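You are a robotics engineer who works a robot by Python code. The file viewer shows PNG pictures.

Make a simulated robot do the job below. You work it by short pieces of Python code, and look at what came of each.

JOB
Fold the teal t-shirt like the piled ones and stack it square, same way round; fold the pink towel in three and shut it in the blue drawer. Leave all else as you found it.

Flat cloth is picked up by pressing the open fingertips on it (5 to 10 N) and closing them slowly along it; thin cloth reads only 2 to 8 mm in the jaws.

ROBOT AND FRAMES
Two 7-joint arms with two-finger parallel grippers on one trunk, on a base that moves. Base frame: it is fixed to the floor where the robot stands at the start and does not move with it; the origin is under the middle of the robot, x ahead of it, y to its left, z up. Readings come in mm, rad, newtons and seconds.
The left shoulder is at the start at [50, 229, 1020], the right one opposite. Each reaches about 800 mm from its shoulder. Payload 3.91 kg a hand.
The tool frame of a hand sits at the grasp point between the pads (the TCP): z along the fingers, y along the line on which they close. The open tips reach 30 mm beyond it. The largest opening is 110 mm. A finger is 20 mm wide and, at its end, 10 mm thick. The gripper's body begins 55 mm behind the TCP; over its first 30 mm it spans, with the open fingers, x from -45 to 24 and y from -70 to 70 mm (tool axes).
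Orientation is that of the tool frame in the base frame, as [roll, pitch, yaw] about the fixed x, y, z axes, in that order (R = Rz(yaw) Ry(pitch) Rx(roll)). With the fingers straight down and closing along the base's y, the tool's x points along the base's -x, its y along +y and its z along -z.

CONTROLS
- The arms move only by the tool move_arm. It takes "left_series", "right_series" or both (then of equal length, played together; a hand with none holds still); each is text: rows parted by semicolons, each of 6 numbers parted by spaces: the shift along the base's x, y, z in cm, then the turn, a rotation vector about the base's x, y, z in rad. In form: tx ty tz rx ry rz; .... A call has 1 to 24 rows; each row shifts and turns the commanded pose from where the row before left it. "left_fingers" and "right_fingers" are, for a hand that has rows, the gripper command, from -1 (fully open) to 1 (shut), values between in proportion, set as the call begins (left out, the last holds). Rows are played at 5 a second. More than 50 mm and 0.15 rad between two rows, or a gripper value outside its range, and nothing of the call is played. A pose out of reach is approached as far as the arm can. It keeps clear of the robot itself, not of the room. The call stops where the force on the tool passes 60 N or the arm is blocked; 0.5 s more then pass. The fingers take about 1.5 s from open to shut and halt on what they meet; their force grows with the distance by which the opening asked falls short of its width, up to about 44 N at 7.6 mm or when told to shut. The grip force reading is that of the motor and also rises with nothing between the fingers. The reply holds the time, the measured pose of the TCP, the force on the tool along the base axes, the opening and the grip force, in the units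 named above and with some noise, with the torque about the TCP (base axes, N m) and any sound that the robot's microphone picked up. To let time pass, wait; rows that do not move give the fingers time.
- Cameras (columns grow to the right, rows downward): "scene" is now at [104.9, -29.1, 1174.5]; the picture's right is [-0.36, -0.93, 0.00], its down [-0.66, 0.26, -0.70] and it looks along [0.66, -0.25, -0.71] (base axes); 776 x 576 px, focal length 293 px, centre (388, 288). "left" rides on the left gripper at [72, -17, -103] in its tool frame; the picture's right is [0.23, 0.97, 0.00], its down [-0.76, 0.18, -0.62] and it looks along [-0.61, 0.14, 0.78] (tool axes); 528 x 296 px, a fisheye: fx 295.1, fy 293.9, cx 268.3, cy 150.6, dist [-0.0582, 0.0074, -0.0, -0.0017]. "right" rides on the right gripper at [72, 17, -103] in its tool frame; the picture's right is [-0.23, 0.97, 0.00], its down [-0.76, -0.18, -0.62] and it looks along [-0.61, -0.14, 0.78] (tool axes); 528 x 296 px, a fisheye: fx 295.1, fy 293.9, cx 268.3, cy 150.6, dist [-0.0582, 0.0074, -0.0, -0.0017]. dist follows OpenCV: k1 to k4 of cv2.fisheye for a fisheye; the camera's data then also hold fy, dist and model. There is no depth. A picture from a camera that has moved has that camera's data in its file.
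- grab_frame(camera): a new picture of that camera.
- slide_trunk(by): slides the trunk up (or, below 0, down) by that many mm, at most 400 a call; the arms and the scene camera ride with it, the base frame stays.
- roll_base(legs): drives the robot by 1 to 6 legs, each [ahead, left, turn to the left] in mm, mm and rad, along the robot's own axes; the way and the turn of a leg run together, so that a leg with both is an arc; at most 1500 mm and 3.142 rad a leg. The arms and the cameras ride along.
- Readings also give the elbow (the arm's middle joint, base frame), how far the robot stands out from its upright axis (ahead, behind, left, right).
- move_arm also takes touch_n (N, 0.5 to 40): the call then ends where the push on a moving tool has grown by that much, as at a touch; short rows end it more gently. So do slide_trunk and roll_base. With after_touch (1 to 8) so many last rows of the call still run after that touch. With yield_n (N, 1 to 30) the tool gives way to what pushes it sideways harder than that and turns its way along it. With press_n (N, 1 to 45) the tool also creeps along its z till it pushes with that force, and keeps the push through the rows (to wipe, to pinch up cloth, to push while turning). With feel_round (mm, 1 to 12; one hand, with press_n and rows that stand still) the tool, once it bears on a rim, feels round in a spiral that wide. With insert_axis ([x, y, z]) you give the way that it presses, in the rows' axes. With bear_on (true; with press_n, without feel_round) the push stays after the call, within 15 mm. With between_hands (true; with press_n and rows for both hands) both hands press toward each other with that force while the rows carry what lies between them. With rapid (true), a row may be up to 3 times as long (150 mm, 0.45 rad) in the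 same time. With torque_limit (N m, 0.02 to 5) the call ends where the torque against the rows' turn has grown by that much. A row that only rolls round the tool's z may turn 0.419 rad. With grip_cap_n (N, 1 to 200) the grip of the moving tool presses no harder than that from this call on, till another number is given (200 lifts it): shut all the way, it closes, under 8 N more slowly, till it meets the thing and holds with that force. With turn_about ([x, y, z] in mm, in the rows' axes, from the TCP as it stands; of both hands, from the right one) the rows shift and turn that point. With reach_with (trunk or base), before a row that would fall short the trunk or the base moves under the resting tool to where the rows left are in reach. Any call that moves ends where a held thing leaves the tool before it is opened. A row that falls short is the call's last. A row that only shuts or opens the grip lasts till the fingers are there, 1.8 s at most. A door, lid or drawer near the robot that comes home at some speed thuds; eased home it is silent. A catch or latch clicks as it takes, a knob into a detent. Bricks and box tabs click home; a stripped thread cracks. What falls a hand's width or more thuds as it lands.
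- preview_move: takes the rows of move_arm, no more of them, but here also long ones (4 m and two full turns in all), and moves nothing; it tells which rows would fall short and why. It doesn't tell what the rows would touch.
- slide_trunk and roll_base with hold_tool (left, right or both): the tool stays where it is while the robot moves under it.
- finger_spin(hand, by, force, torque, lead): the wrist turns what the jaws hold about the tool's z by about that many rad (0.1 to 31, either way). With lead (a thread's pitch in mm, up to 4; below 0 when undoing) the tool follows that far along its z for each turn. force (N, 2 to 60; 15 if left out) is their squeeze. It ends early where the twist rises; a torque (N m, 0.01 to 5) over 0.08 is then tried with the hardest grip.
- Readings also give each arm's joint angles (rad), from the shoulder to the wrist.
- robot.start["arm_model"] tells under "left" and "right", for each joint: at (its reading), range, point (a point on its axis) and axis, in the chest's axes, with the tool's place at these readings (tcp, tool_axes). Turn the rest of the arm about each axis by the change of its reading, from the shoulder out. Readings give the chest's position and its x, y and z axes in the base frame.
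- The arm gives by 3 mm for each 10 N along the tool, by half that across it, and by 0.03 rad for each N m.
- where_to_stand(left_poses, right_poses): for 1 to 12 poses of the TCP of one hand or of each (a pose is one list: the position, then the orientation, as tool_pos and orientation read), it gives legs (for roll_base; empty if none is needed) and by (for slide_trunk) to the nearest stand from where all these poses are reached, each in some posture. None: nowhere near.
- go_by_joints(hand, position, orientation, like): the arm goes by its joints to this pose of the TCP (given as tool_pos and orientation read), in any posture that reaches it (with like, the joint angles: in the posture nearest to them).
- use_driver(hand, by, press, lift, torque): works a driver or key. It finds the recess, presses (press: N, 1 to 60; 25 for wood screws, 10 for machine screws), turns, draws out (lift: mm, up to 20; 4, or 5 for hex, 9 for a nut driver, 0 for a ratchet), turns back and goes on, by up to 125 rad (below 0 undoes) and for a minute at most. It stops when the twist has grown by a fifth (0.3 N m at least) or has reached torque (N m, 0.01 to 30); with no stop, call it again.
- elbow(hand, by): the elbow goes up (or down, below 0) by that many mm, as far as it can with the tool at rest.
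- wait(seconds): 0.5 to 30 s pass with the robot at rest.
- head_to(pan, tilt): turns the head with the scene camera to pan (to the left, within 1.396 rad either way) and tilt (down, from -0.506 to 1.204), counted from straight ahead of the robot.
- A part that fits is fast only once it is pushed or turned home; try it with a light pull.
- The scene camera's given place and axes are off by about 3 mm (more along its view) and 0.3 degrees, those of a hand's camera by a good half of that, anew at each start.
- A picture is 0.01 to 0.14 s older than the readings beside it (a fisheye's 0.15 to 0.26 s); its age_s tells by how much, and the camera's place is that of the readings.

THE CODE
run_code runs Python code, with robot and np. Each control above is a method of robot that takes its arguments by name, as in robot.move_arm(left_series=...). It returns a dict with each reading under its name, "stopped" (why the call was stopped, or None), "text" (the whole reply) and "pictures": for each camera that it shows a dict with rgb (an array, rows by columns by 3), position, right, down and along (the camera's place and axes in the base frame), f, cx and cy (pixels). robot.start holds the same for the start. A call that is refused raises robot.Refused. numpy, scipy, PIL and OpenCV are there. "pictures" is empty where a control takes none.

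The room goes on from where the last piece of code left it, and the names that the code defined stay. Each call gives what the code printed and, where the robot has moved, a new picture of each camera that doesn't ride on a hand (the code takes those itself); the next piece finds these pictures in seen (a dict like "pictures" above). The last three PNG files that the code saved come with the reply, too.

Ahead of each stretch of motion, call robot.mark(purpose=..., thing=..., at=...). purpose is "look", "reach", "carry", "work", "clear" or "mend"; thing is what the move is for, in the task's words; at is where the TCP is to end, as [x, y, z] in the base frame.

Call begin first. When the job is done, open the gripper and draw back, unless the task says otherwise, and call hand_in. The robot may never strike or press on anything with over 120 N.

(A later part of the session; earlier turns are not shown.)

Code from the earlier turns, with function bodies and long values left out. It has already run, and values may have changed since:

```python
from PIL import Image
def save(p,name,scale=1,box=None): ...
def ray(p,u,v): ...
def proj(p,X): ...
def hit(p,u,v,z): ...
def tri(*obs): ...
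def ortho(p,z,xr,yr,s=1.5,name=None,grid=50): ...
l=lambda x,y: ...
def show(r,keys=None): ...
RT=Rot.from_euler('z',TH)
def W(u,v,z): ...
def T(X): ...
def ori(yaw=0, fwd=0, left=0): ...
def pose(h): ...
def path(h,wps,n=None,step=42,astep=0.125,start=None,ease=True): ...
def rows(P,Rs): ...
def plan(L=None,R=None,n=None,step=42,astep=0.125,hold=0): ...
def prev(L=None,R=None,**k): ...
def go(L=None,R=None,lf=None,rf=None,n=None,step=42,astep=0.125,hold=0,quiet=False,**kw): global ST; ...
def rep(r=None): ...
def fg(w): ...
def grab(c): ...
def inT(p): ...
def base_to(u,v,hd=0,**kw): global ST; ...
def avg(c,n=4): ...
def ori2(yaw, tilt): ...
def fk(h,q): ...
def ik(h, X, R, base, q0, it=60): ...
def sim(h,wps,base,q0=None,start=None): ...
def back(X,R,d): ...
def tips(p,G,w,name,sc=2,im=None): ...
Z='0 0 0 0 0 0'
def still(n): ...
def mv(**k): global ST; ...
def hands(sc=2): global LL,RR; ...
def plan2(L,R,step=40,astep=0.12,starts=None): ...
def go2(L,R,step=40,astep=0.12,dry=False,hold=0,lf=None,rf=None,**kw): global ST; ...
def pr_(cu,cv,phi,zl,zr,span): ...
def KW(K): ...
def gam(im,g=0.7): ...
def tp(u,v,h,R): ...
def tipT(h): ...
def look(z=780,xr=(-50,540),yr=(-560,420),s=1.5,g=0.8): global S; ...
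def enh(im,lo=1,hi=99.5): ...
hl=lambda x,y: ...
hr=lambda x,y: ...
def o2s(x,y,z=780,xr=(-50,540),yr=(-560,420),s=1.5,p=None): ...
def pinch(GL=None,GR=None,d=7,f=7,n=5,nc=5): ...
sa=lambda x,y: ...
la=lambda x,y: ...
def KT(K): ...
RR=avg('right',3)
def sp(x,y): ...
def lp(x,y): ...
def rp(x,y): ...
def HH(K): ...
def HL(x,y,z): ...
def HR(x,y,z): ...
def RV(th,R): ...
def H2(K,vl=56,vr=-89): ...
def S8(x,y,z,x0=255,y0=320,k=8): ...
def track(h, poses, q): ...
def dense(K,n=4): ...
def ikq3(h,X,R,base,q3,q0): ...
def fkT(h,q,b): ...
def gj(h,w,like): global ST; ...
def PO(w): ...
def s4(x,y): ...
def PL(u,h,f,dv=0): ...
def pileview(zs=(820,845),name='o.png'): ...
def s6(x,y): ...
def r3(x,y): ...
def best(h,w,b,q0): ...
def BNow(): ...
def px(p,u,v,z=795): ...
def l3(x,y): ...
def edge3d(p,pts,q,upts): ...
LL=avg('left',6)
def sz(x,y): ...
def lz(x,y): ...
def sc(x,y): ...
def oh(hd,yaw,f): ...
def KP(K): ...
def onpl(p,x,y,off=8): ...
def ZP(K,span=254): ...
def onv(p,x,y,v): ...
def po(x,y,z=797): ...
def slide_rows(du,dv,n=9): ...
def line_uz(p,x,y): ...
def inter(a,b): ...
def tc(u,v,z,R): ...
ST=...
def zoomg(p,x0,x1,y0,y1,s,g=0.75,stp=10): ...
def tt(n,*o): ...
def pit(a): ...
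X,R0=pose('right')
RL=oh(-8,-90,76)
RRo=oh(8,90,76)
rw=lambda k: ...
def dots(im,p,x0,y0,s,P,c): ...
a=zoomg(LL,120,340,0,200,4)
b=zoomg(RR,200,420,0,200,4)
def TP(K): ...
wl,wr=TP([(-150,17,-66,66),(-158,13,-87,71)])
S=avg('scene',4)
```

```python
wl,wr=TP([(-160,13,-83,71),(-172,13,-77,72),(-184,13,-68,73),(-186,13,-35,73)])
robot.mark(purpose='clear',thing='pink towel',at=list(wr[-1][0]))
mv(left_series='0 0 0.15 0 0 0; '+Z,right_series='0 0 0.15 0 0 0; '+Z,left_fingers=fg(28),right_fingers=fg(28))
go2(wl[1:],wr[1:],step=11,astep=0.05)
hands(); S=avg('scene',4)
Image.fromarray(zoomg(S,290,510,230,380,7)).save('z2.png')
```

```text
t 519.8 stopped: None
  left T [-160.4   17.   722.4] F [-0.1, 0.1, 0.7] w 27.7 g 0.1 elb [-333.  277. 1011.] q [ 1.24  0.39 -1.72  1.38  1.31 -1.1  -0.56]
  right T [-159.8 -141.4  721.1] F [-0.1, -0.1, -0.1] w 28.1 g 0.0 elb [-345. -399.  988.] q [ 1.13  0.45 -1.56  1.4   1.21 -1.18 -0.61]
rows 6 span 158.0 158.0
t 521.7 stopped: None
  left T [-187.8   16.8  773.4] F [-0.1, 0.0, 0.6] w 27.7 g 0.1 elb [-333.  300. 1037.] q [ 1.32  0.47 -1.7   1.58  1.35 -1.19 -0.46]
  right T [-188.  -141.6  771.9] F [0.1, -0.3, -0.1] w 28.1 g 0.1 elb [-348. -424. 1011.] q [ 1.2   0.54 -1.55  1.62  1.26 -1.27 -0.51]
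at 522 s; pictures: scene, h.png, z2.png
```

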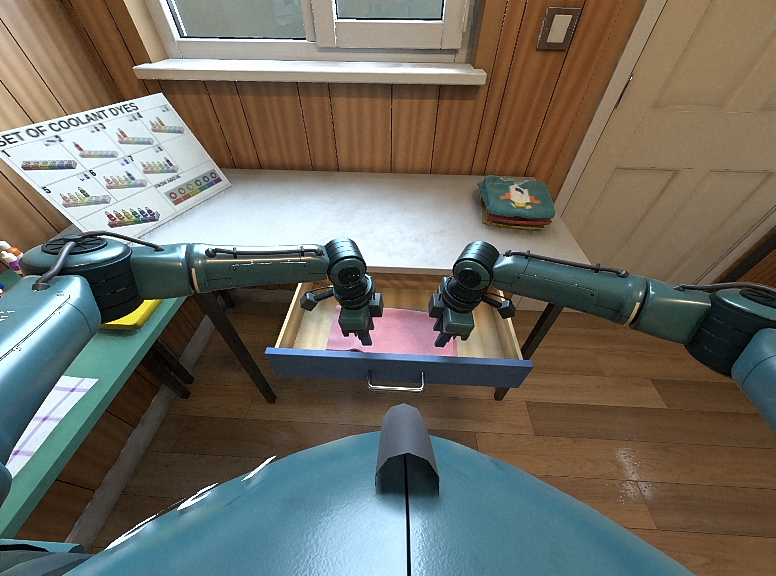

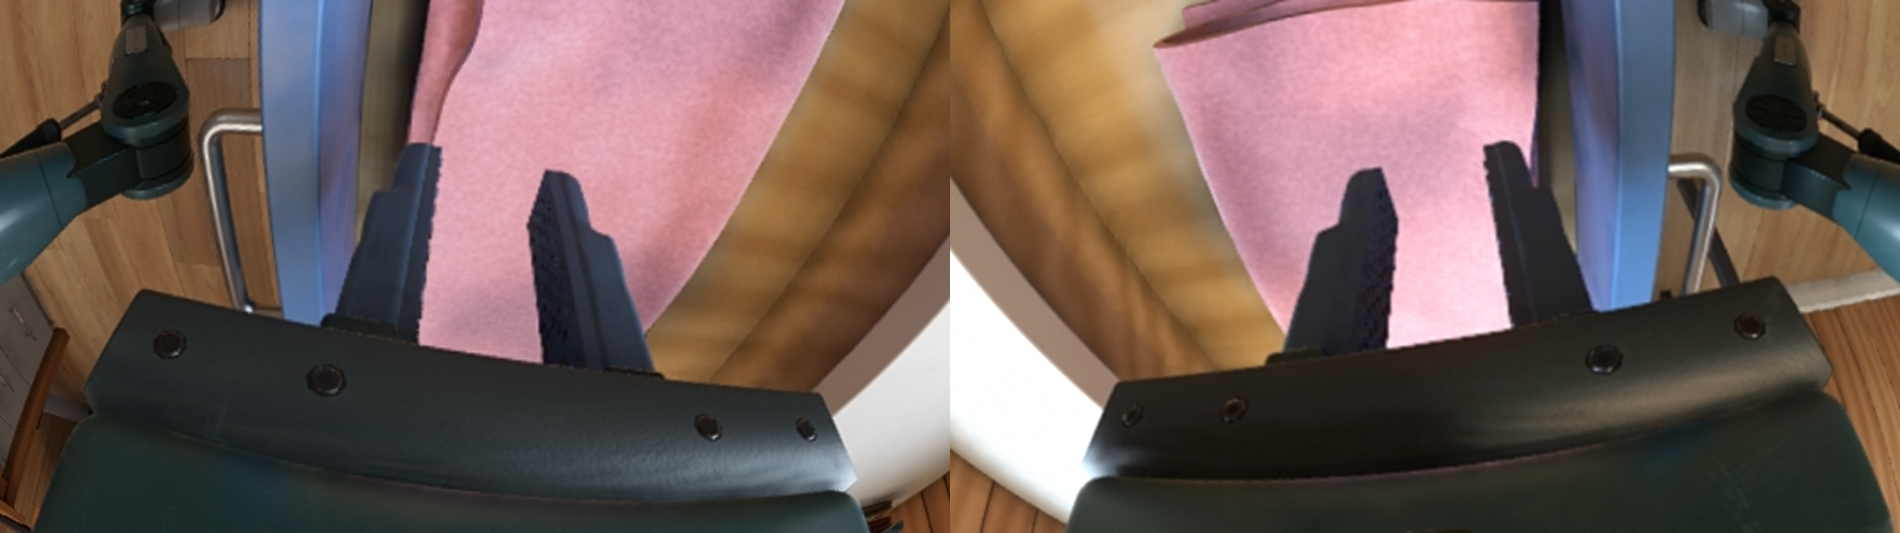

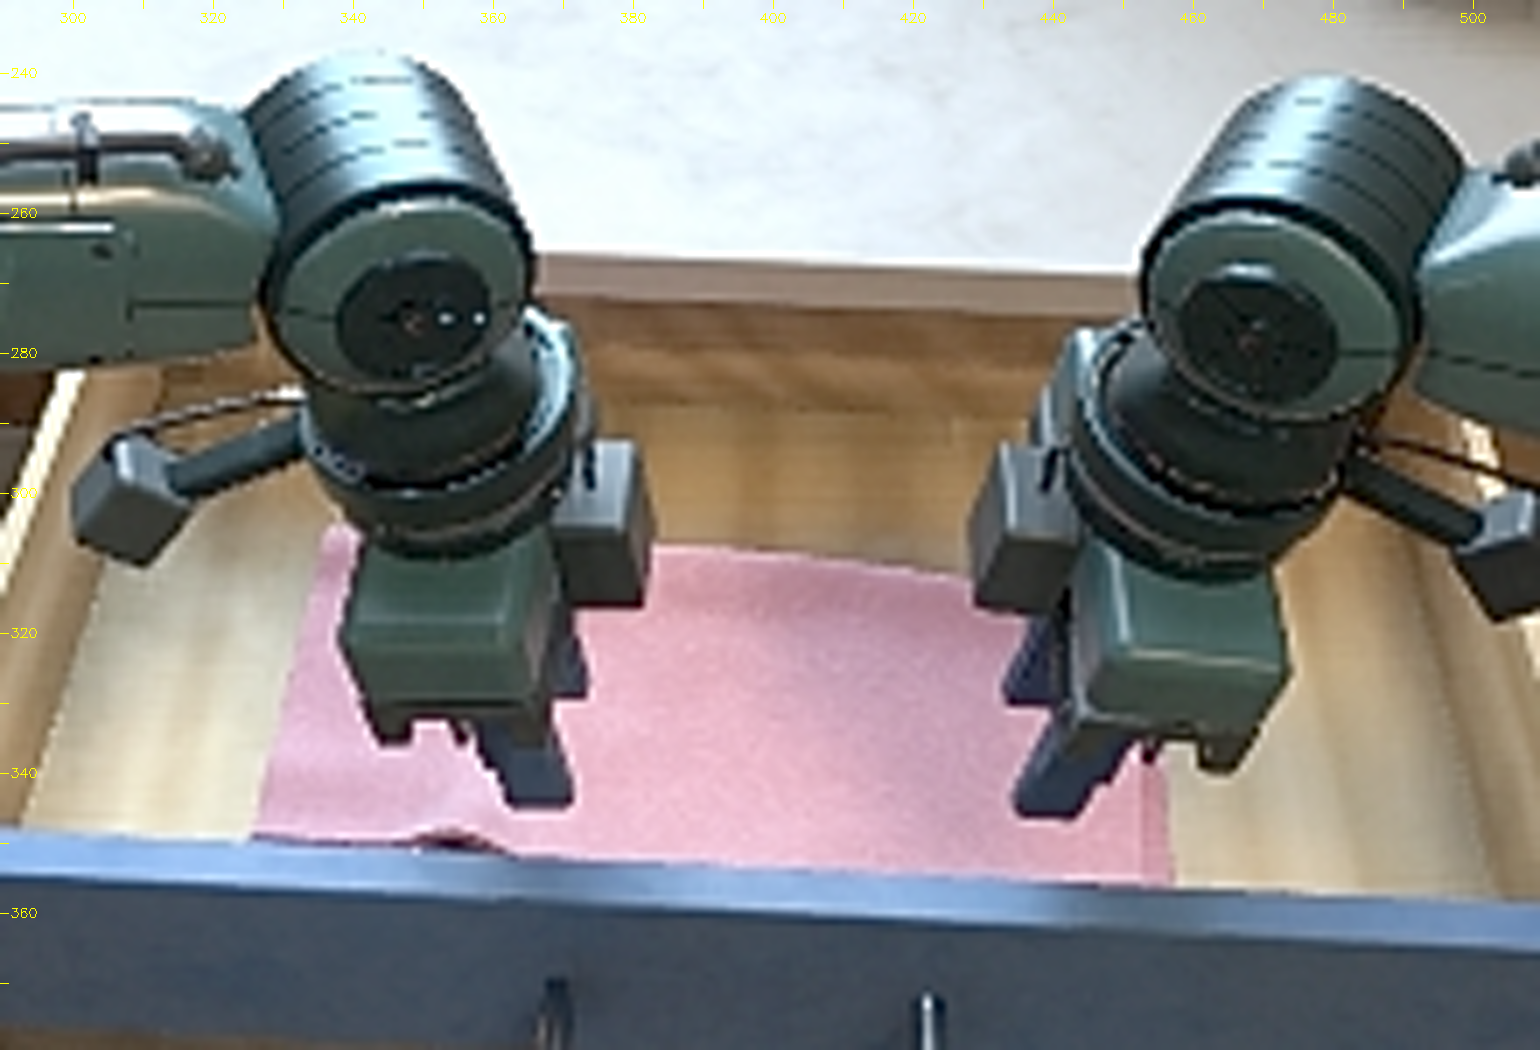

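```python
wl=[tc(-190,35,830,oh(0,-90,5)),tc(-190,95,905,oh(0,-90,8))]
wr=[tc(-192,-145,825,oh(0,90,8)),tc(-225,-150,868,oh(8,90,25))]
go2(wl,wr,step=36)
hands(); look(690,(-330,100),(-330,230),s=2.0)
ortho(inT(LL),690,(-260,60),(-330,230),2.0,'oL.png',50)
```

```text
rows 5 span 158.0 250.0
t 523.8 stopped: None
  left T [-189.5   95.   904.7] F [0.1, 0.0, 0.5] w 27.7 g 0.1 elb [-359.  359. 1112.] q [ 1.59  0.69 -1.64  1.84  1.44 -1.45 -0.42]
  right T [-224.9 -149.9  867.2] F [0.5, 0.7, -0.4] w 28.1 g 0.0 elb [-356. -457. 1053.] q [ 1.35  0.67 -1.58  2.12  0.92 -1.44 -0.21]
at 524 s; pictures: scene, h.png, o.png, oL.png
```

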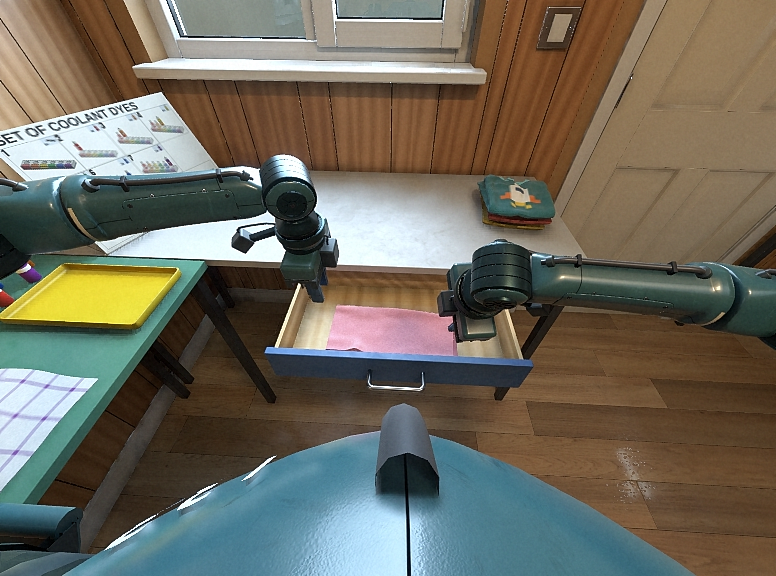

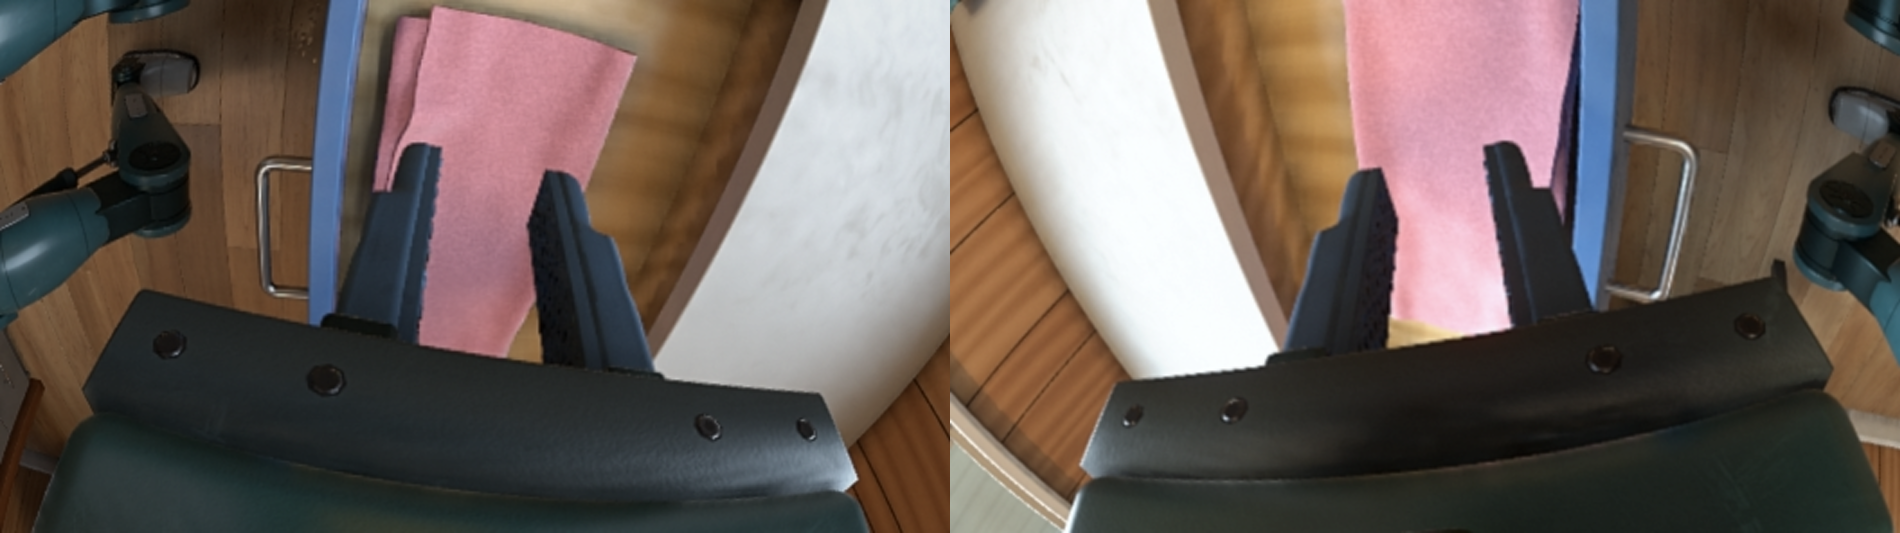

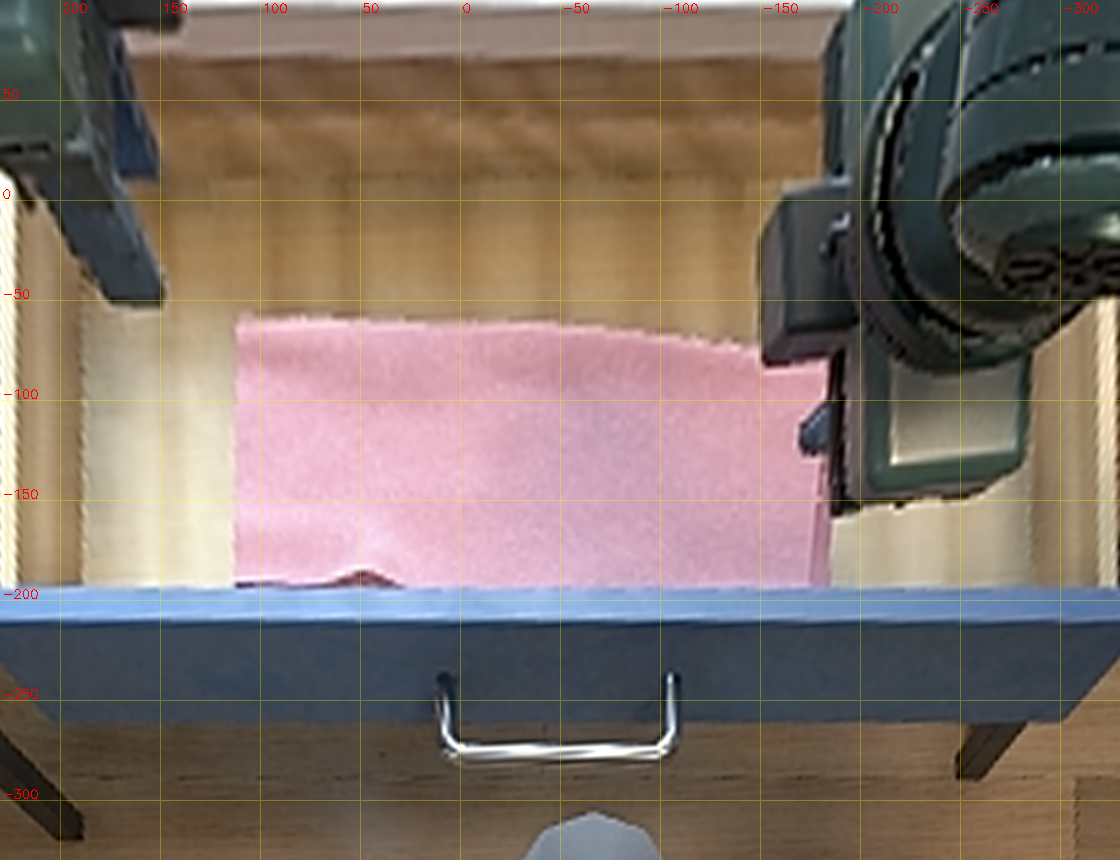

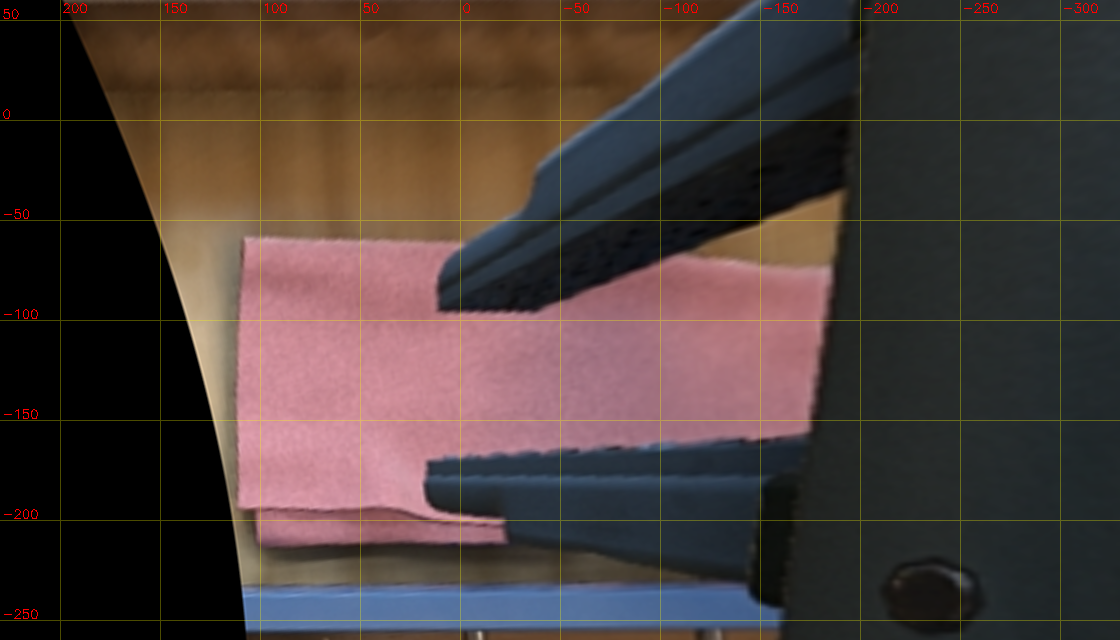

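```python
print(T(X),RT.inv().apply(R0.apply([0,0,1])))
G=back(X,R0,6)+[0,0,-3]
wr=[tc(-288,-125,835,oh(15,90,45)),tc(-326,-90,782,oh(21,90,56)),(back(G,R0,42),R0),(back(G,R0,20),R0),(G,R0)]
r=prev(None,wr,step=30)
if 'every row' in r['text']:
    robot.mark(purpose='reach',thing='blue drawer handle',at=list(G))
    go(None,wr[:3],step=32)
    hands()
    print([proj(RR,W(-288,v,703)).round() for v in (7,-50,-102)])
    Image.fromarray(zoomg(RR,130,428,0,220,4)).save('z.png')
```

```text
[-288.6743311   -52.57167074  705.8       ] [ 0.82526198  0.36043493 -0.43477503]
rows 9 every row is in reach
t 526.0 stopped: None
  left T [-189.5   95.1  904.8] F [0.2, 0.1, 0.4] w 27.7 g 0.0 elb [-359.  359. 1112.] q [ 1.59  0.69 -1.64  1.84  1.44 -1.45 -0.42]
  right T [-328.1  -70.3  723.2] F [2.1, 2.5, -0.2] w 28.1 g 0.1 elb [-405. -410.  910.] q [ 0.82  0.48 -2.05  2.03 -0.61 -1.36  0.41]
[array([283., 141.]), array([267.,  91.]), array([244.,  20.])]
at 526 s; pictures: scene, h.png, z.png
```

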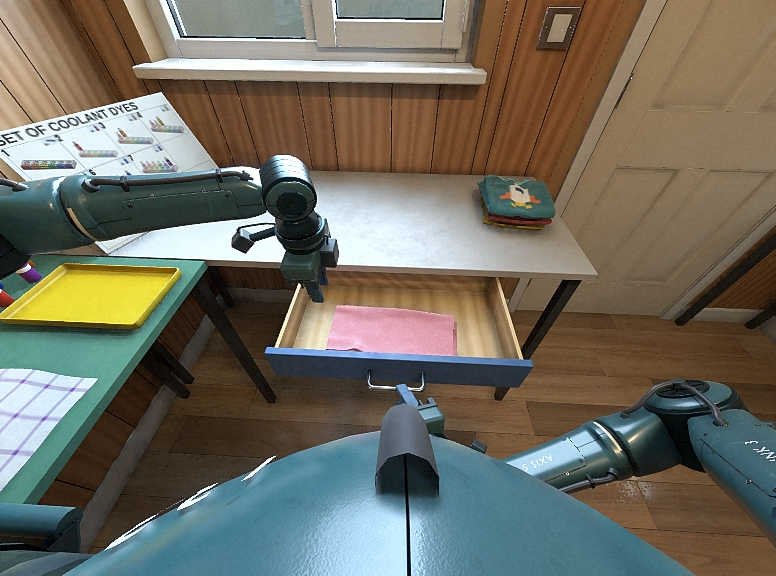

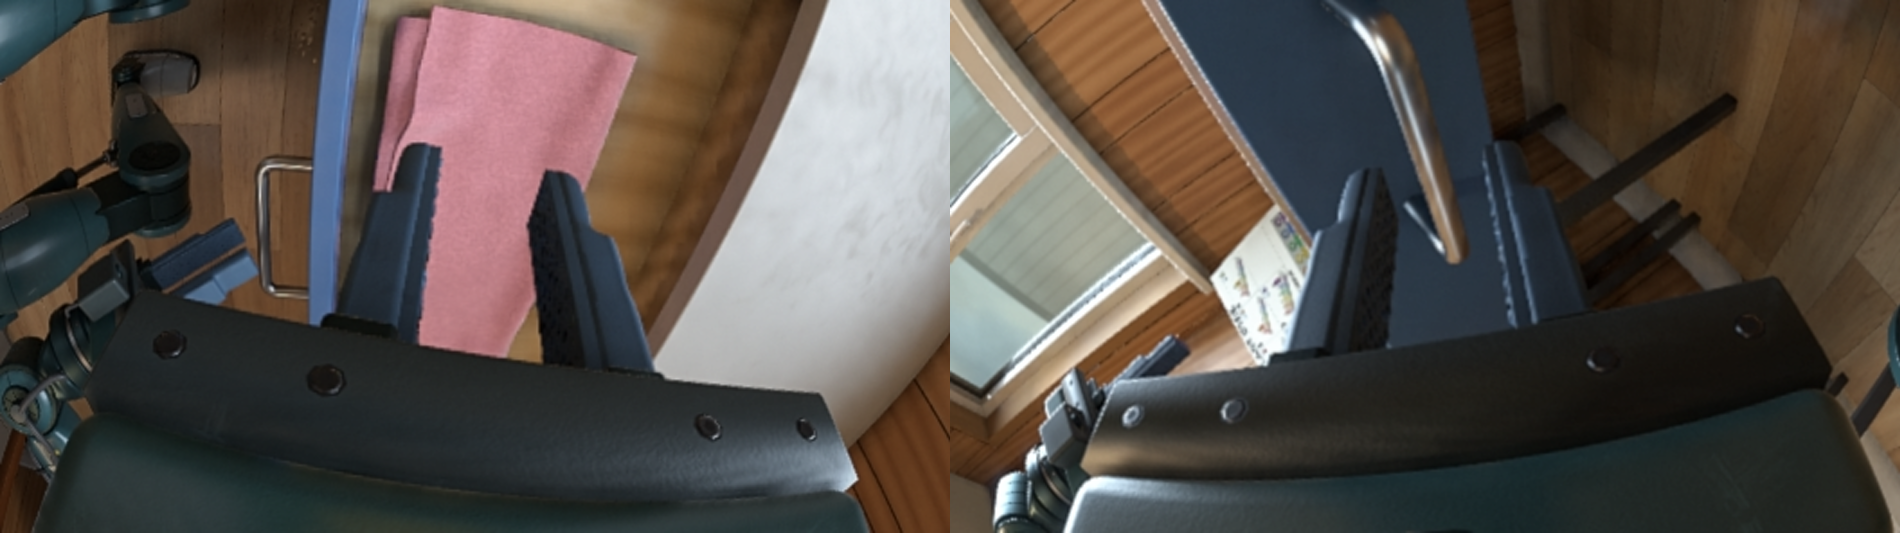

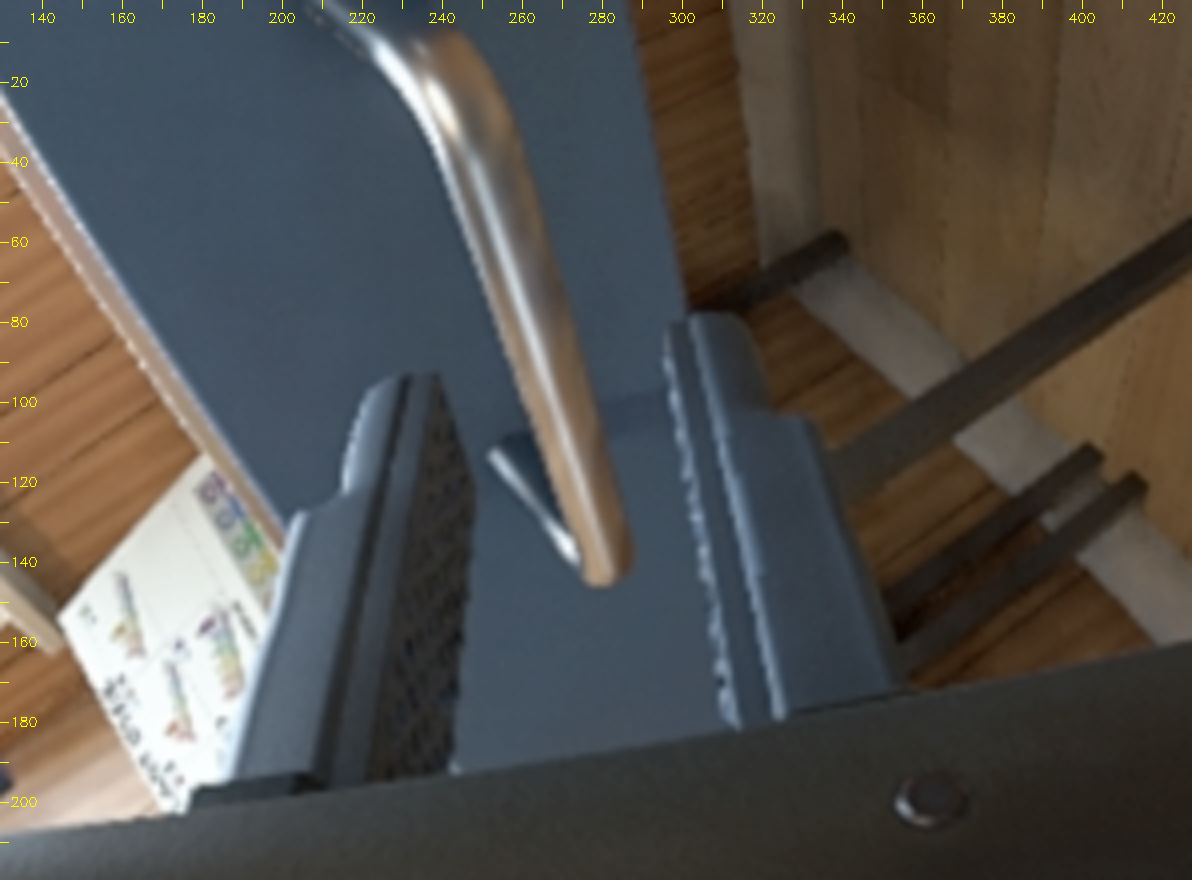

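```python
go(None,[(G,R0)],step=20)
mv(right_series=still(2),right_fingers=1)
if ST['right_grip_width']>3:
    robot.mark(purpose='work',thing='blue drawer: push it shut',at=list(G+RT.apply([252,0,0])))
    prev(None,[(G+RT.apply([262,0,0]),R0)])
    mv(right_series='; '.join(slide_rows(130,0,9)),yield_n=8)
    hands()
    Image.fromarray(np.hstack([zoomg(LL,150,450,0,200,3),zoomg(avg('scene',2),300,500,240,360,5)])).save('z.png')
```

```text
t 527.1 stopped: None
  left T [-189.5   95.   904.8] F [0.2, -0.2, 0.6] w 27.7 g 0.0 elb [-359.  359. 1112.] q [ 1.58  0.69 -1.64  1.84  1.44 -1.45 -0.42]
  right T [-293.   -54.9  706.5] F [2.0, 2.5, -0.1] w 28.1 g 0.1 elb [-396. -392.  911.] q [ 0.84  0.42 -2.02  1.88 -0.56 -1.27  0.44]
t 528.0 stopped: None
  left T [-189.5   95.1  904.8] F [0.2, -0.2, 0.5] w 27.7 g 0.0 elb [-359.  359. 1112.] q [ 1.58  0.69 -1.64  1.84  1.44 -1.45 -0.42]
  right T [-292.3  -54.7  707.5] F [3.1, 2.2, 2.3] w 9.9 g 43.8 elb [-395. -392.  911.] q [ 0.84  0.42 -2.02  1.88 -0.56 -1.27  0.44]
rows 7 every row is in reach
t 530.3 stopped: None
  left T [-190.3   95.2  905.4] F [0.0, -0.1, 0.6] w 27.7 g 0.1 elb [-359.  359. 1113.] q [ 1.58  0.69 -1.64  1.84  1.44 -1.45 -0.42]
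  right T [-170.4  -53.7  706.1] F [-10.4, 2.4, 2.9] w 9.9 g 44.3 elb [-370. -382.  936.] q [ 0.96  0.39 -1.89  1.59 -0.41 -0.93  0.45]
at 530 s; pictures: scene, h.png, z.png
```

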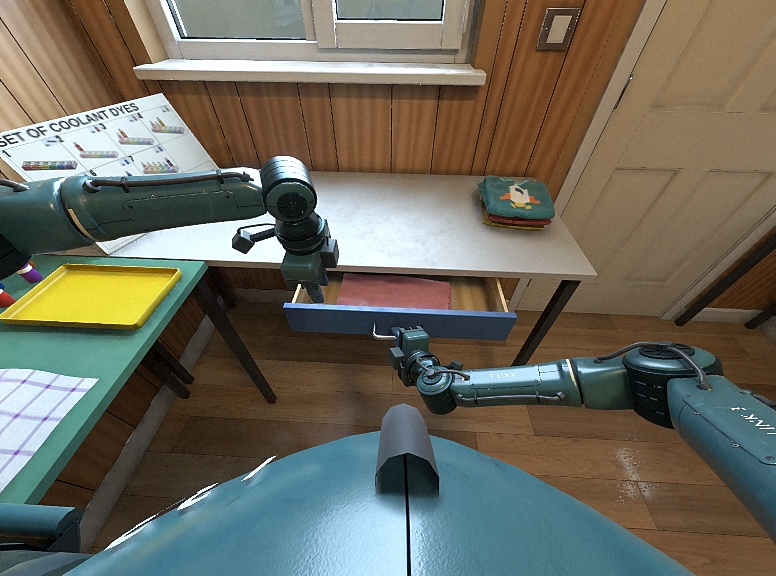

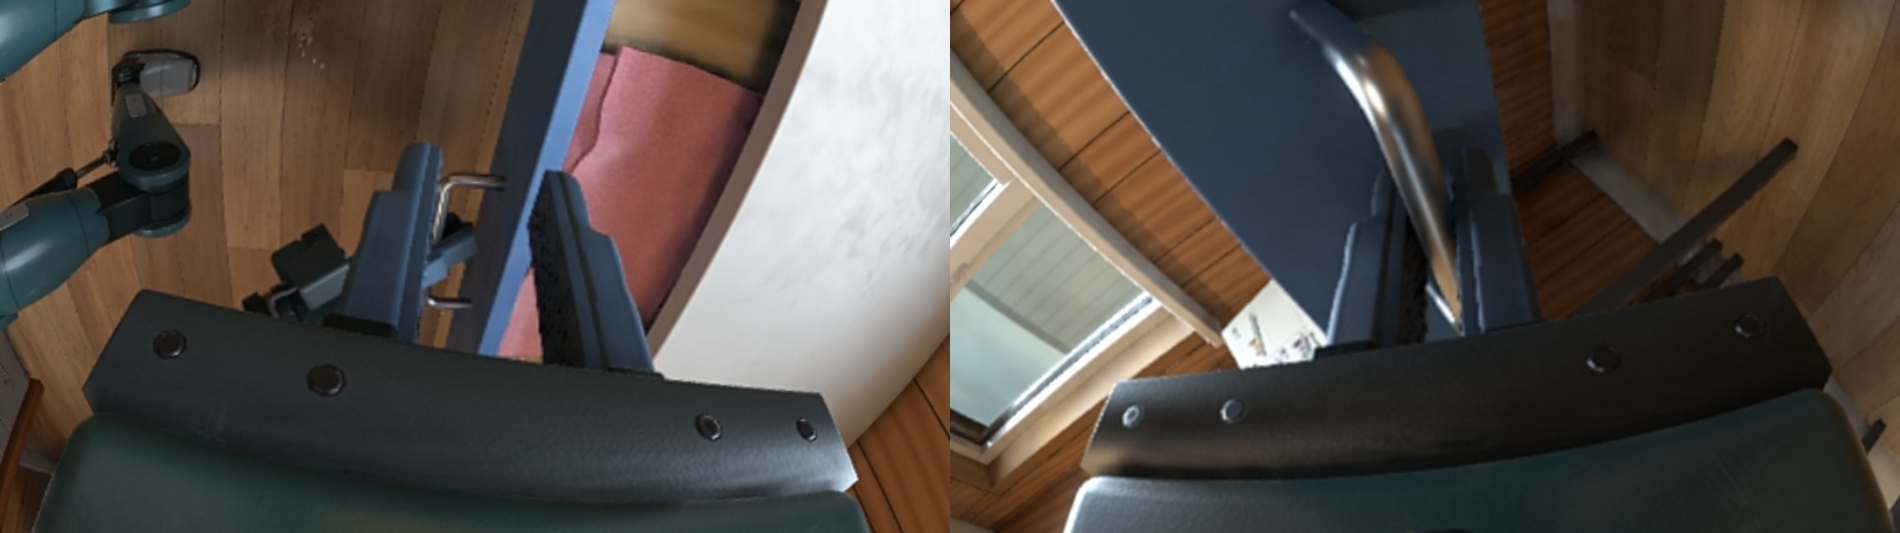

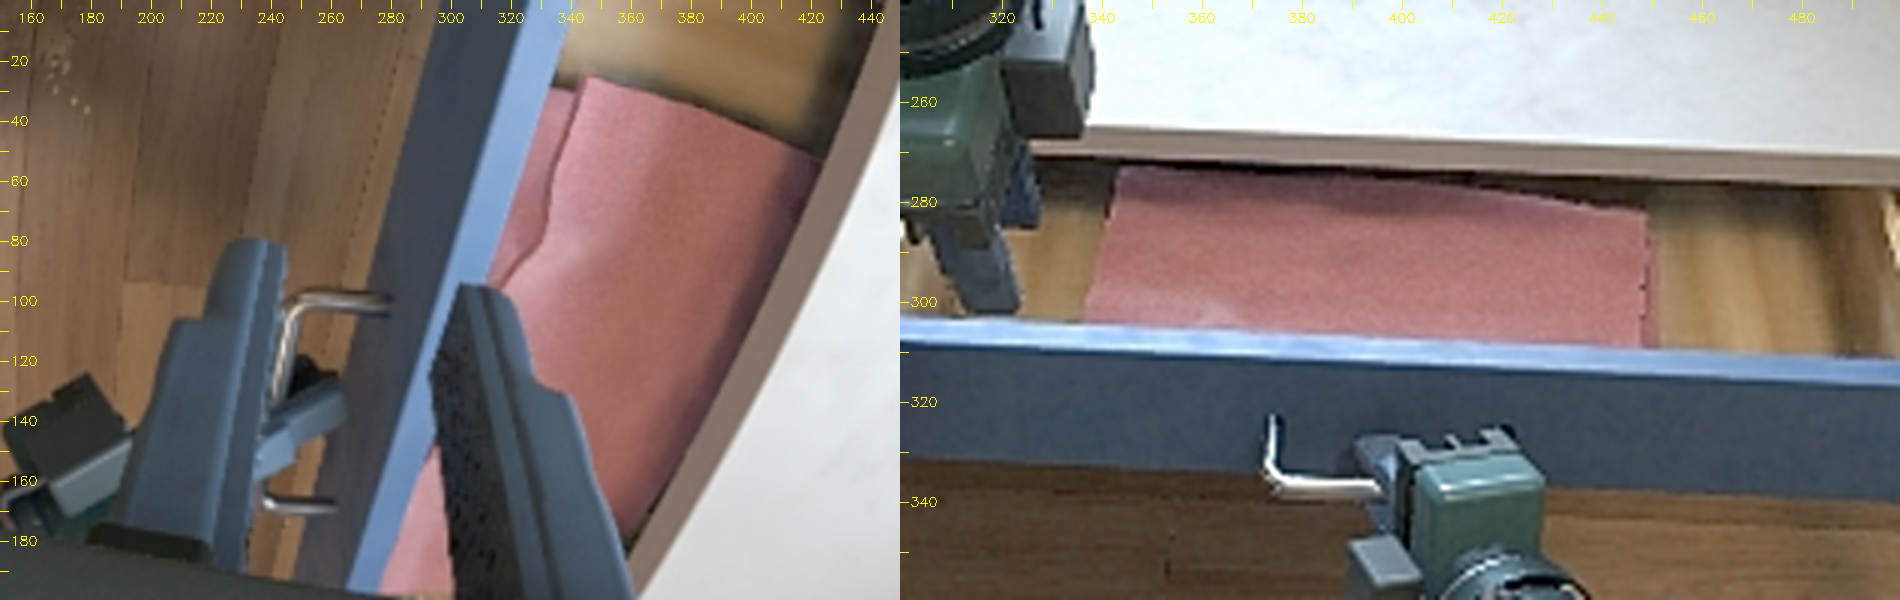

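```python
mv(right_series='; '.join(slide_rows(102,0,8)),yield_n=8)
d=RT.apply([0.4,0,0]); row='%.3f %.3f 0 0 0 0'%(d[0],d[1])
mv(right_series='; '.join([row]*12),touch_n=15)
print(ST['text'][-500:])
hands(); S=avg('scene',4)
Image.fromarray(zoomg(S,280,540,230,340,7)).save('z2.png')
```

```text
t 532.3 stopped: None
  left T [-190.2   95.2  905.3] F [0.2, 0.0, 0.6] w 27.7 g 0.1 elb [-359.  359. 1113.] q [ 1.58  0.69 -1.64  1.84  1.44 -1.45 -0.42]
  right T [-67.6 -52.8 705.5] F [-9.5, 3.2, 1.3] w 9.9 g 44.1 elb [-351. -344.  945.] q [ 1.01  0.27 -1.81  1.2  -0.35 -0.62  0.45]
t 534.7 stopped: stopped in row 10 (right hand): the force on the tool changed by as much as was asked; the commanded pose now lies on the row's line, as far along as the tool got
  left T [-189.8   95.3  905.1] F [0.0, 0.1, 0.6] w 27.7 g 0.1 elb [-359.  359. 1113.] q [ 1.58  0.69 -1.64  1.84  1.44 -1.45 -0.42]
  right T [-41.7 -52.6 705.4] F [-2.5, 1.1, 4.6] w 9.9 g 44.0 elb [-347. -331.  945.] q [ 1.02  0.22 -1.78  1.08 -0.35 -0.52  0.45]
s z of: [3.491, -4.189]
trunk travel left (down, up): [-331.0, 172.0]
robot x, y, heading: [-83.4, -122.6, -0.108]
stands out: [660.0, 300.0, 470.0, 350.0]
chest position: [-86.9, -120.9, 1110.4]
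chest axes: [[0.994, -0.109, 0.0006], [0.109, 0.994, 0.0], [-0.0006, 0.0001, 1.0]]
head pan, tilt: [0.049, 0.799]
heard: thud
stops so far: 1
stopped in row 10 (right hand): the force on the tool changed by as much as was asked; the commanded pose now lies on the row's line, as far along as the tool got
at 535 s; pictures: scene, h.png, z2.png
```

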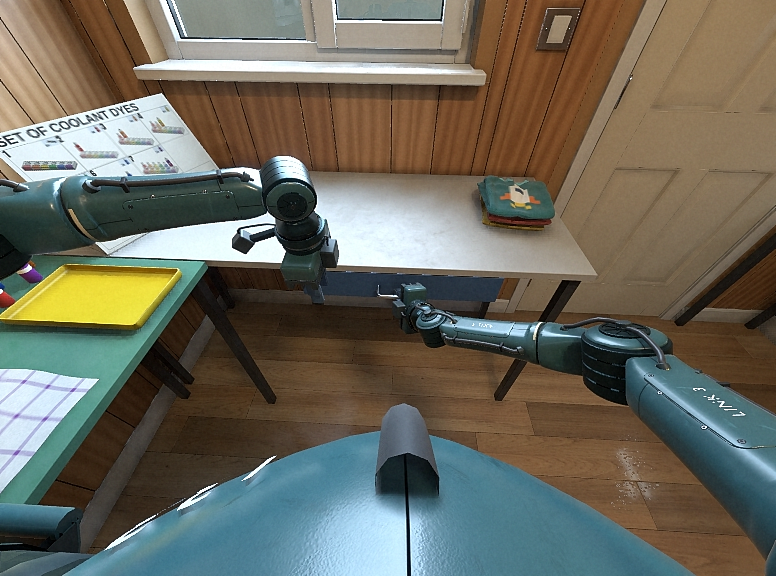

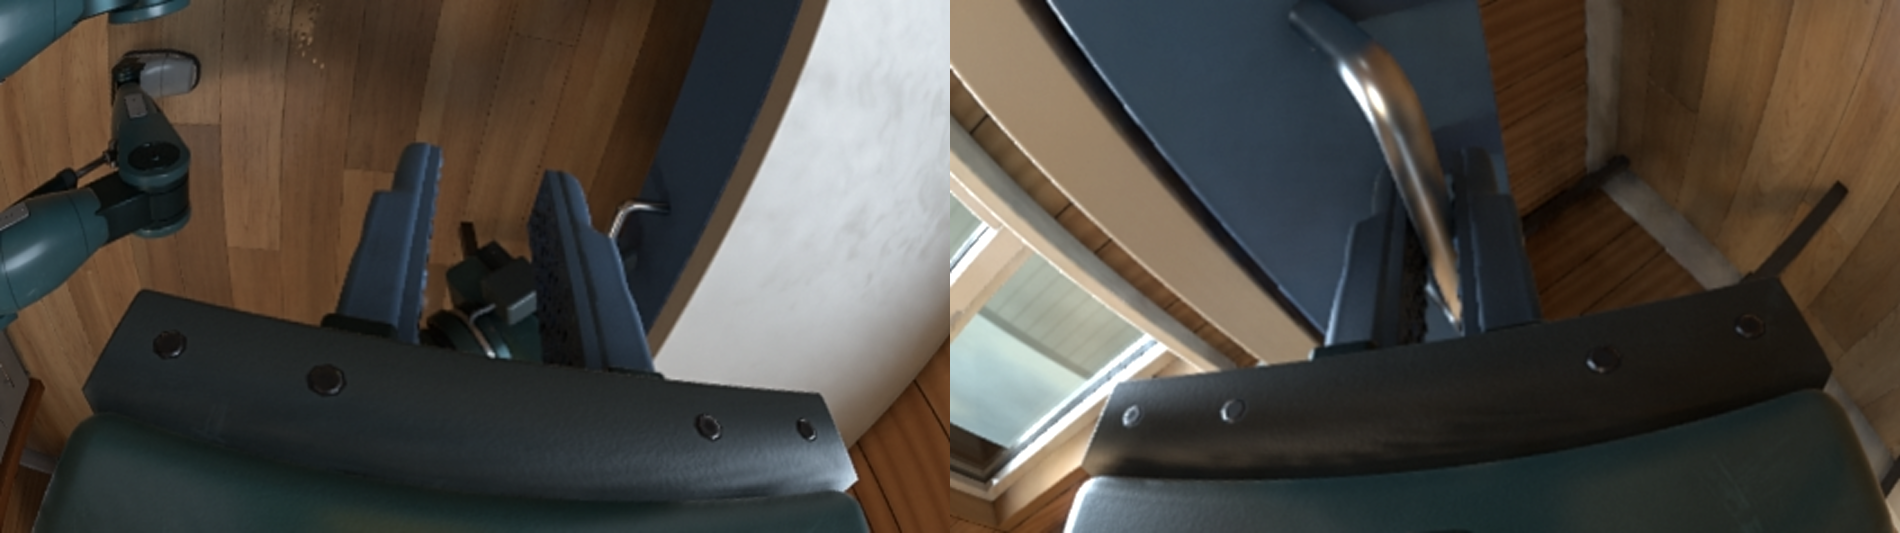

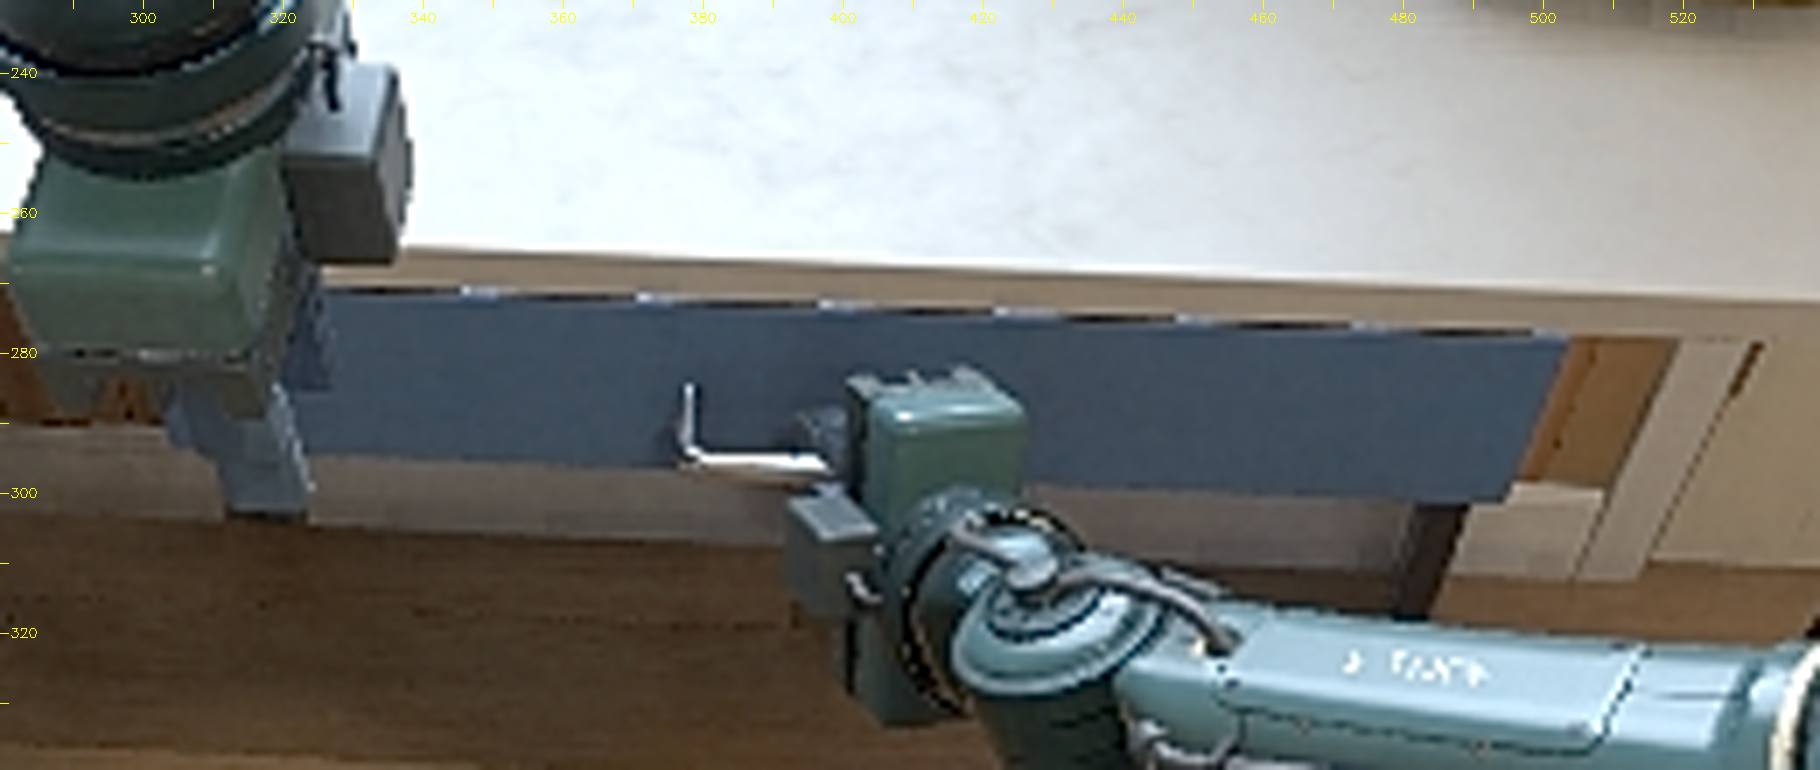

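```python
X2,R2=pose('right')
end=tc(-215,-170,850,oh(10,90,45))
robot.mark(purpose='clear',thing='blue drawer handle',at=list(end[0]))
d=R2.apply([0,0,-1.0]); rw=lambda k:'%.3f %.3f %.3f 0 0 0'%tuple(d*k)
mv(right_series='; '.join([Z,Z,rw(1.2),rw(1.9),rw(2.2)]),right_fingers=fg(26))
XL,RL0=pose('left')
go2([(XL,RL0),(XL+RT.apply([-10,10,0]),RL0)],[tc(-150,-115,780,oh(17,90,55)),end],lf=-1,rf=-1)
S=avg('scene',6); hands()
Image.fromarray(gam(S['rgb'],0.85)).resize((1552,1152),Image.BICUBIC).save('s.png')
Image.fromarray(np.vstack([zoomg(S,330,570,240,320,7),zoomg(S,460,580,165,240,14)])).save('z2.png')
```

```text
t 536.9 stopped: None
  left T [-189.4   95.1  904.7] F [0.1, 0.1, 0.7] w 27.7 g 0.0 elb [-359.  359. 1112.] q [ 1.58  0.69 -1.64  1.84  1.44 -1.45 -0.42]
  right T [-84.9 -72.6 727.3] F [2.3, 2.5, -0.3] w 25.7 g 0.1 elb [-356. -380.  956.] q [ 1.03  0.39 -1.79  1.4  -0.3  -0.68  0.38]
rows 6 span 248.0 281.0
t 538.5 stopped: None
  left T [-199.8  105.1  904.4] F [0.2, -0.1, 0.6] w 109.9 g 0.0 elb [-367.  370. 1113.] q [ 1.58  0.74 -1.65  1.89  1.43 -1.45 -0.41]
  right T [-214.2 -169.4  849.6] F [1.3, 1.7, -0.3] w 109.6 g 0.0 elb [-371. -481. 1066.] q [ 1.41  0.76 -1.88  2.24  0.39 -1.26  0.04]
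at 538 s; pictures: scene, h.png, s.png, z2.png
```

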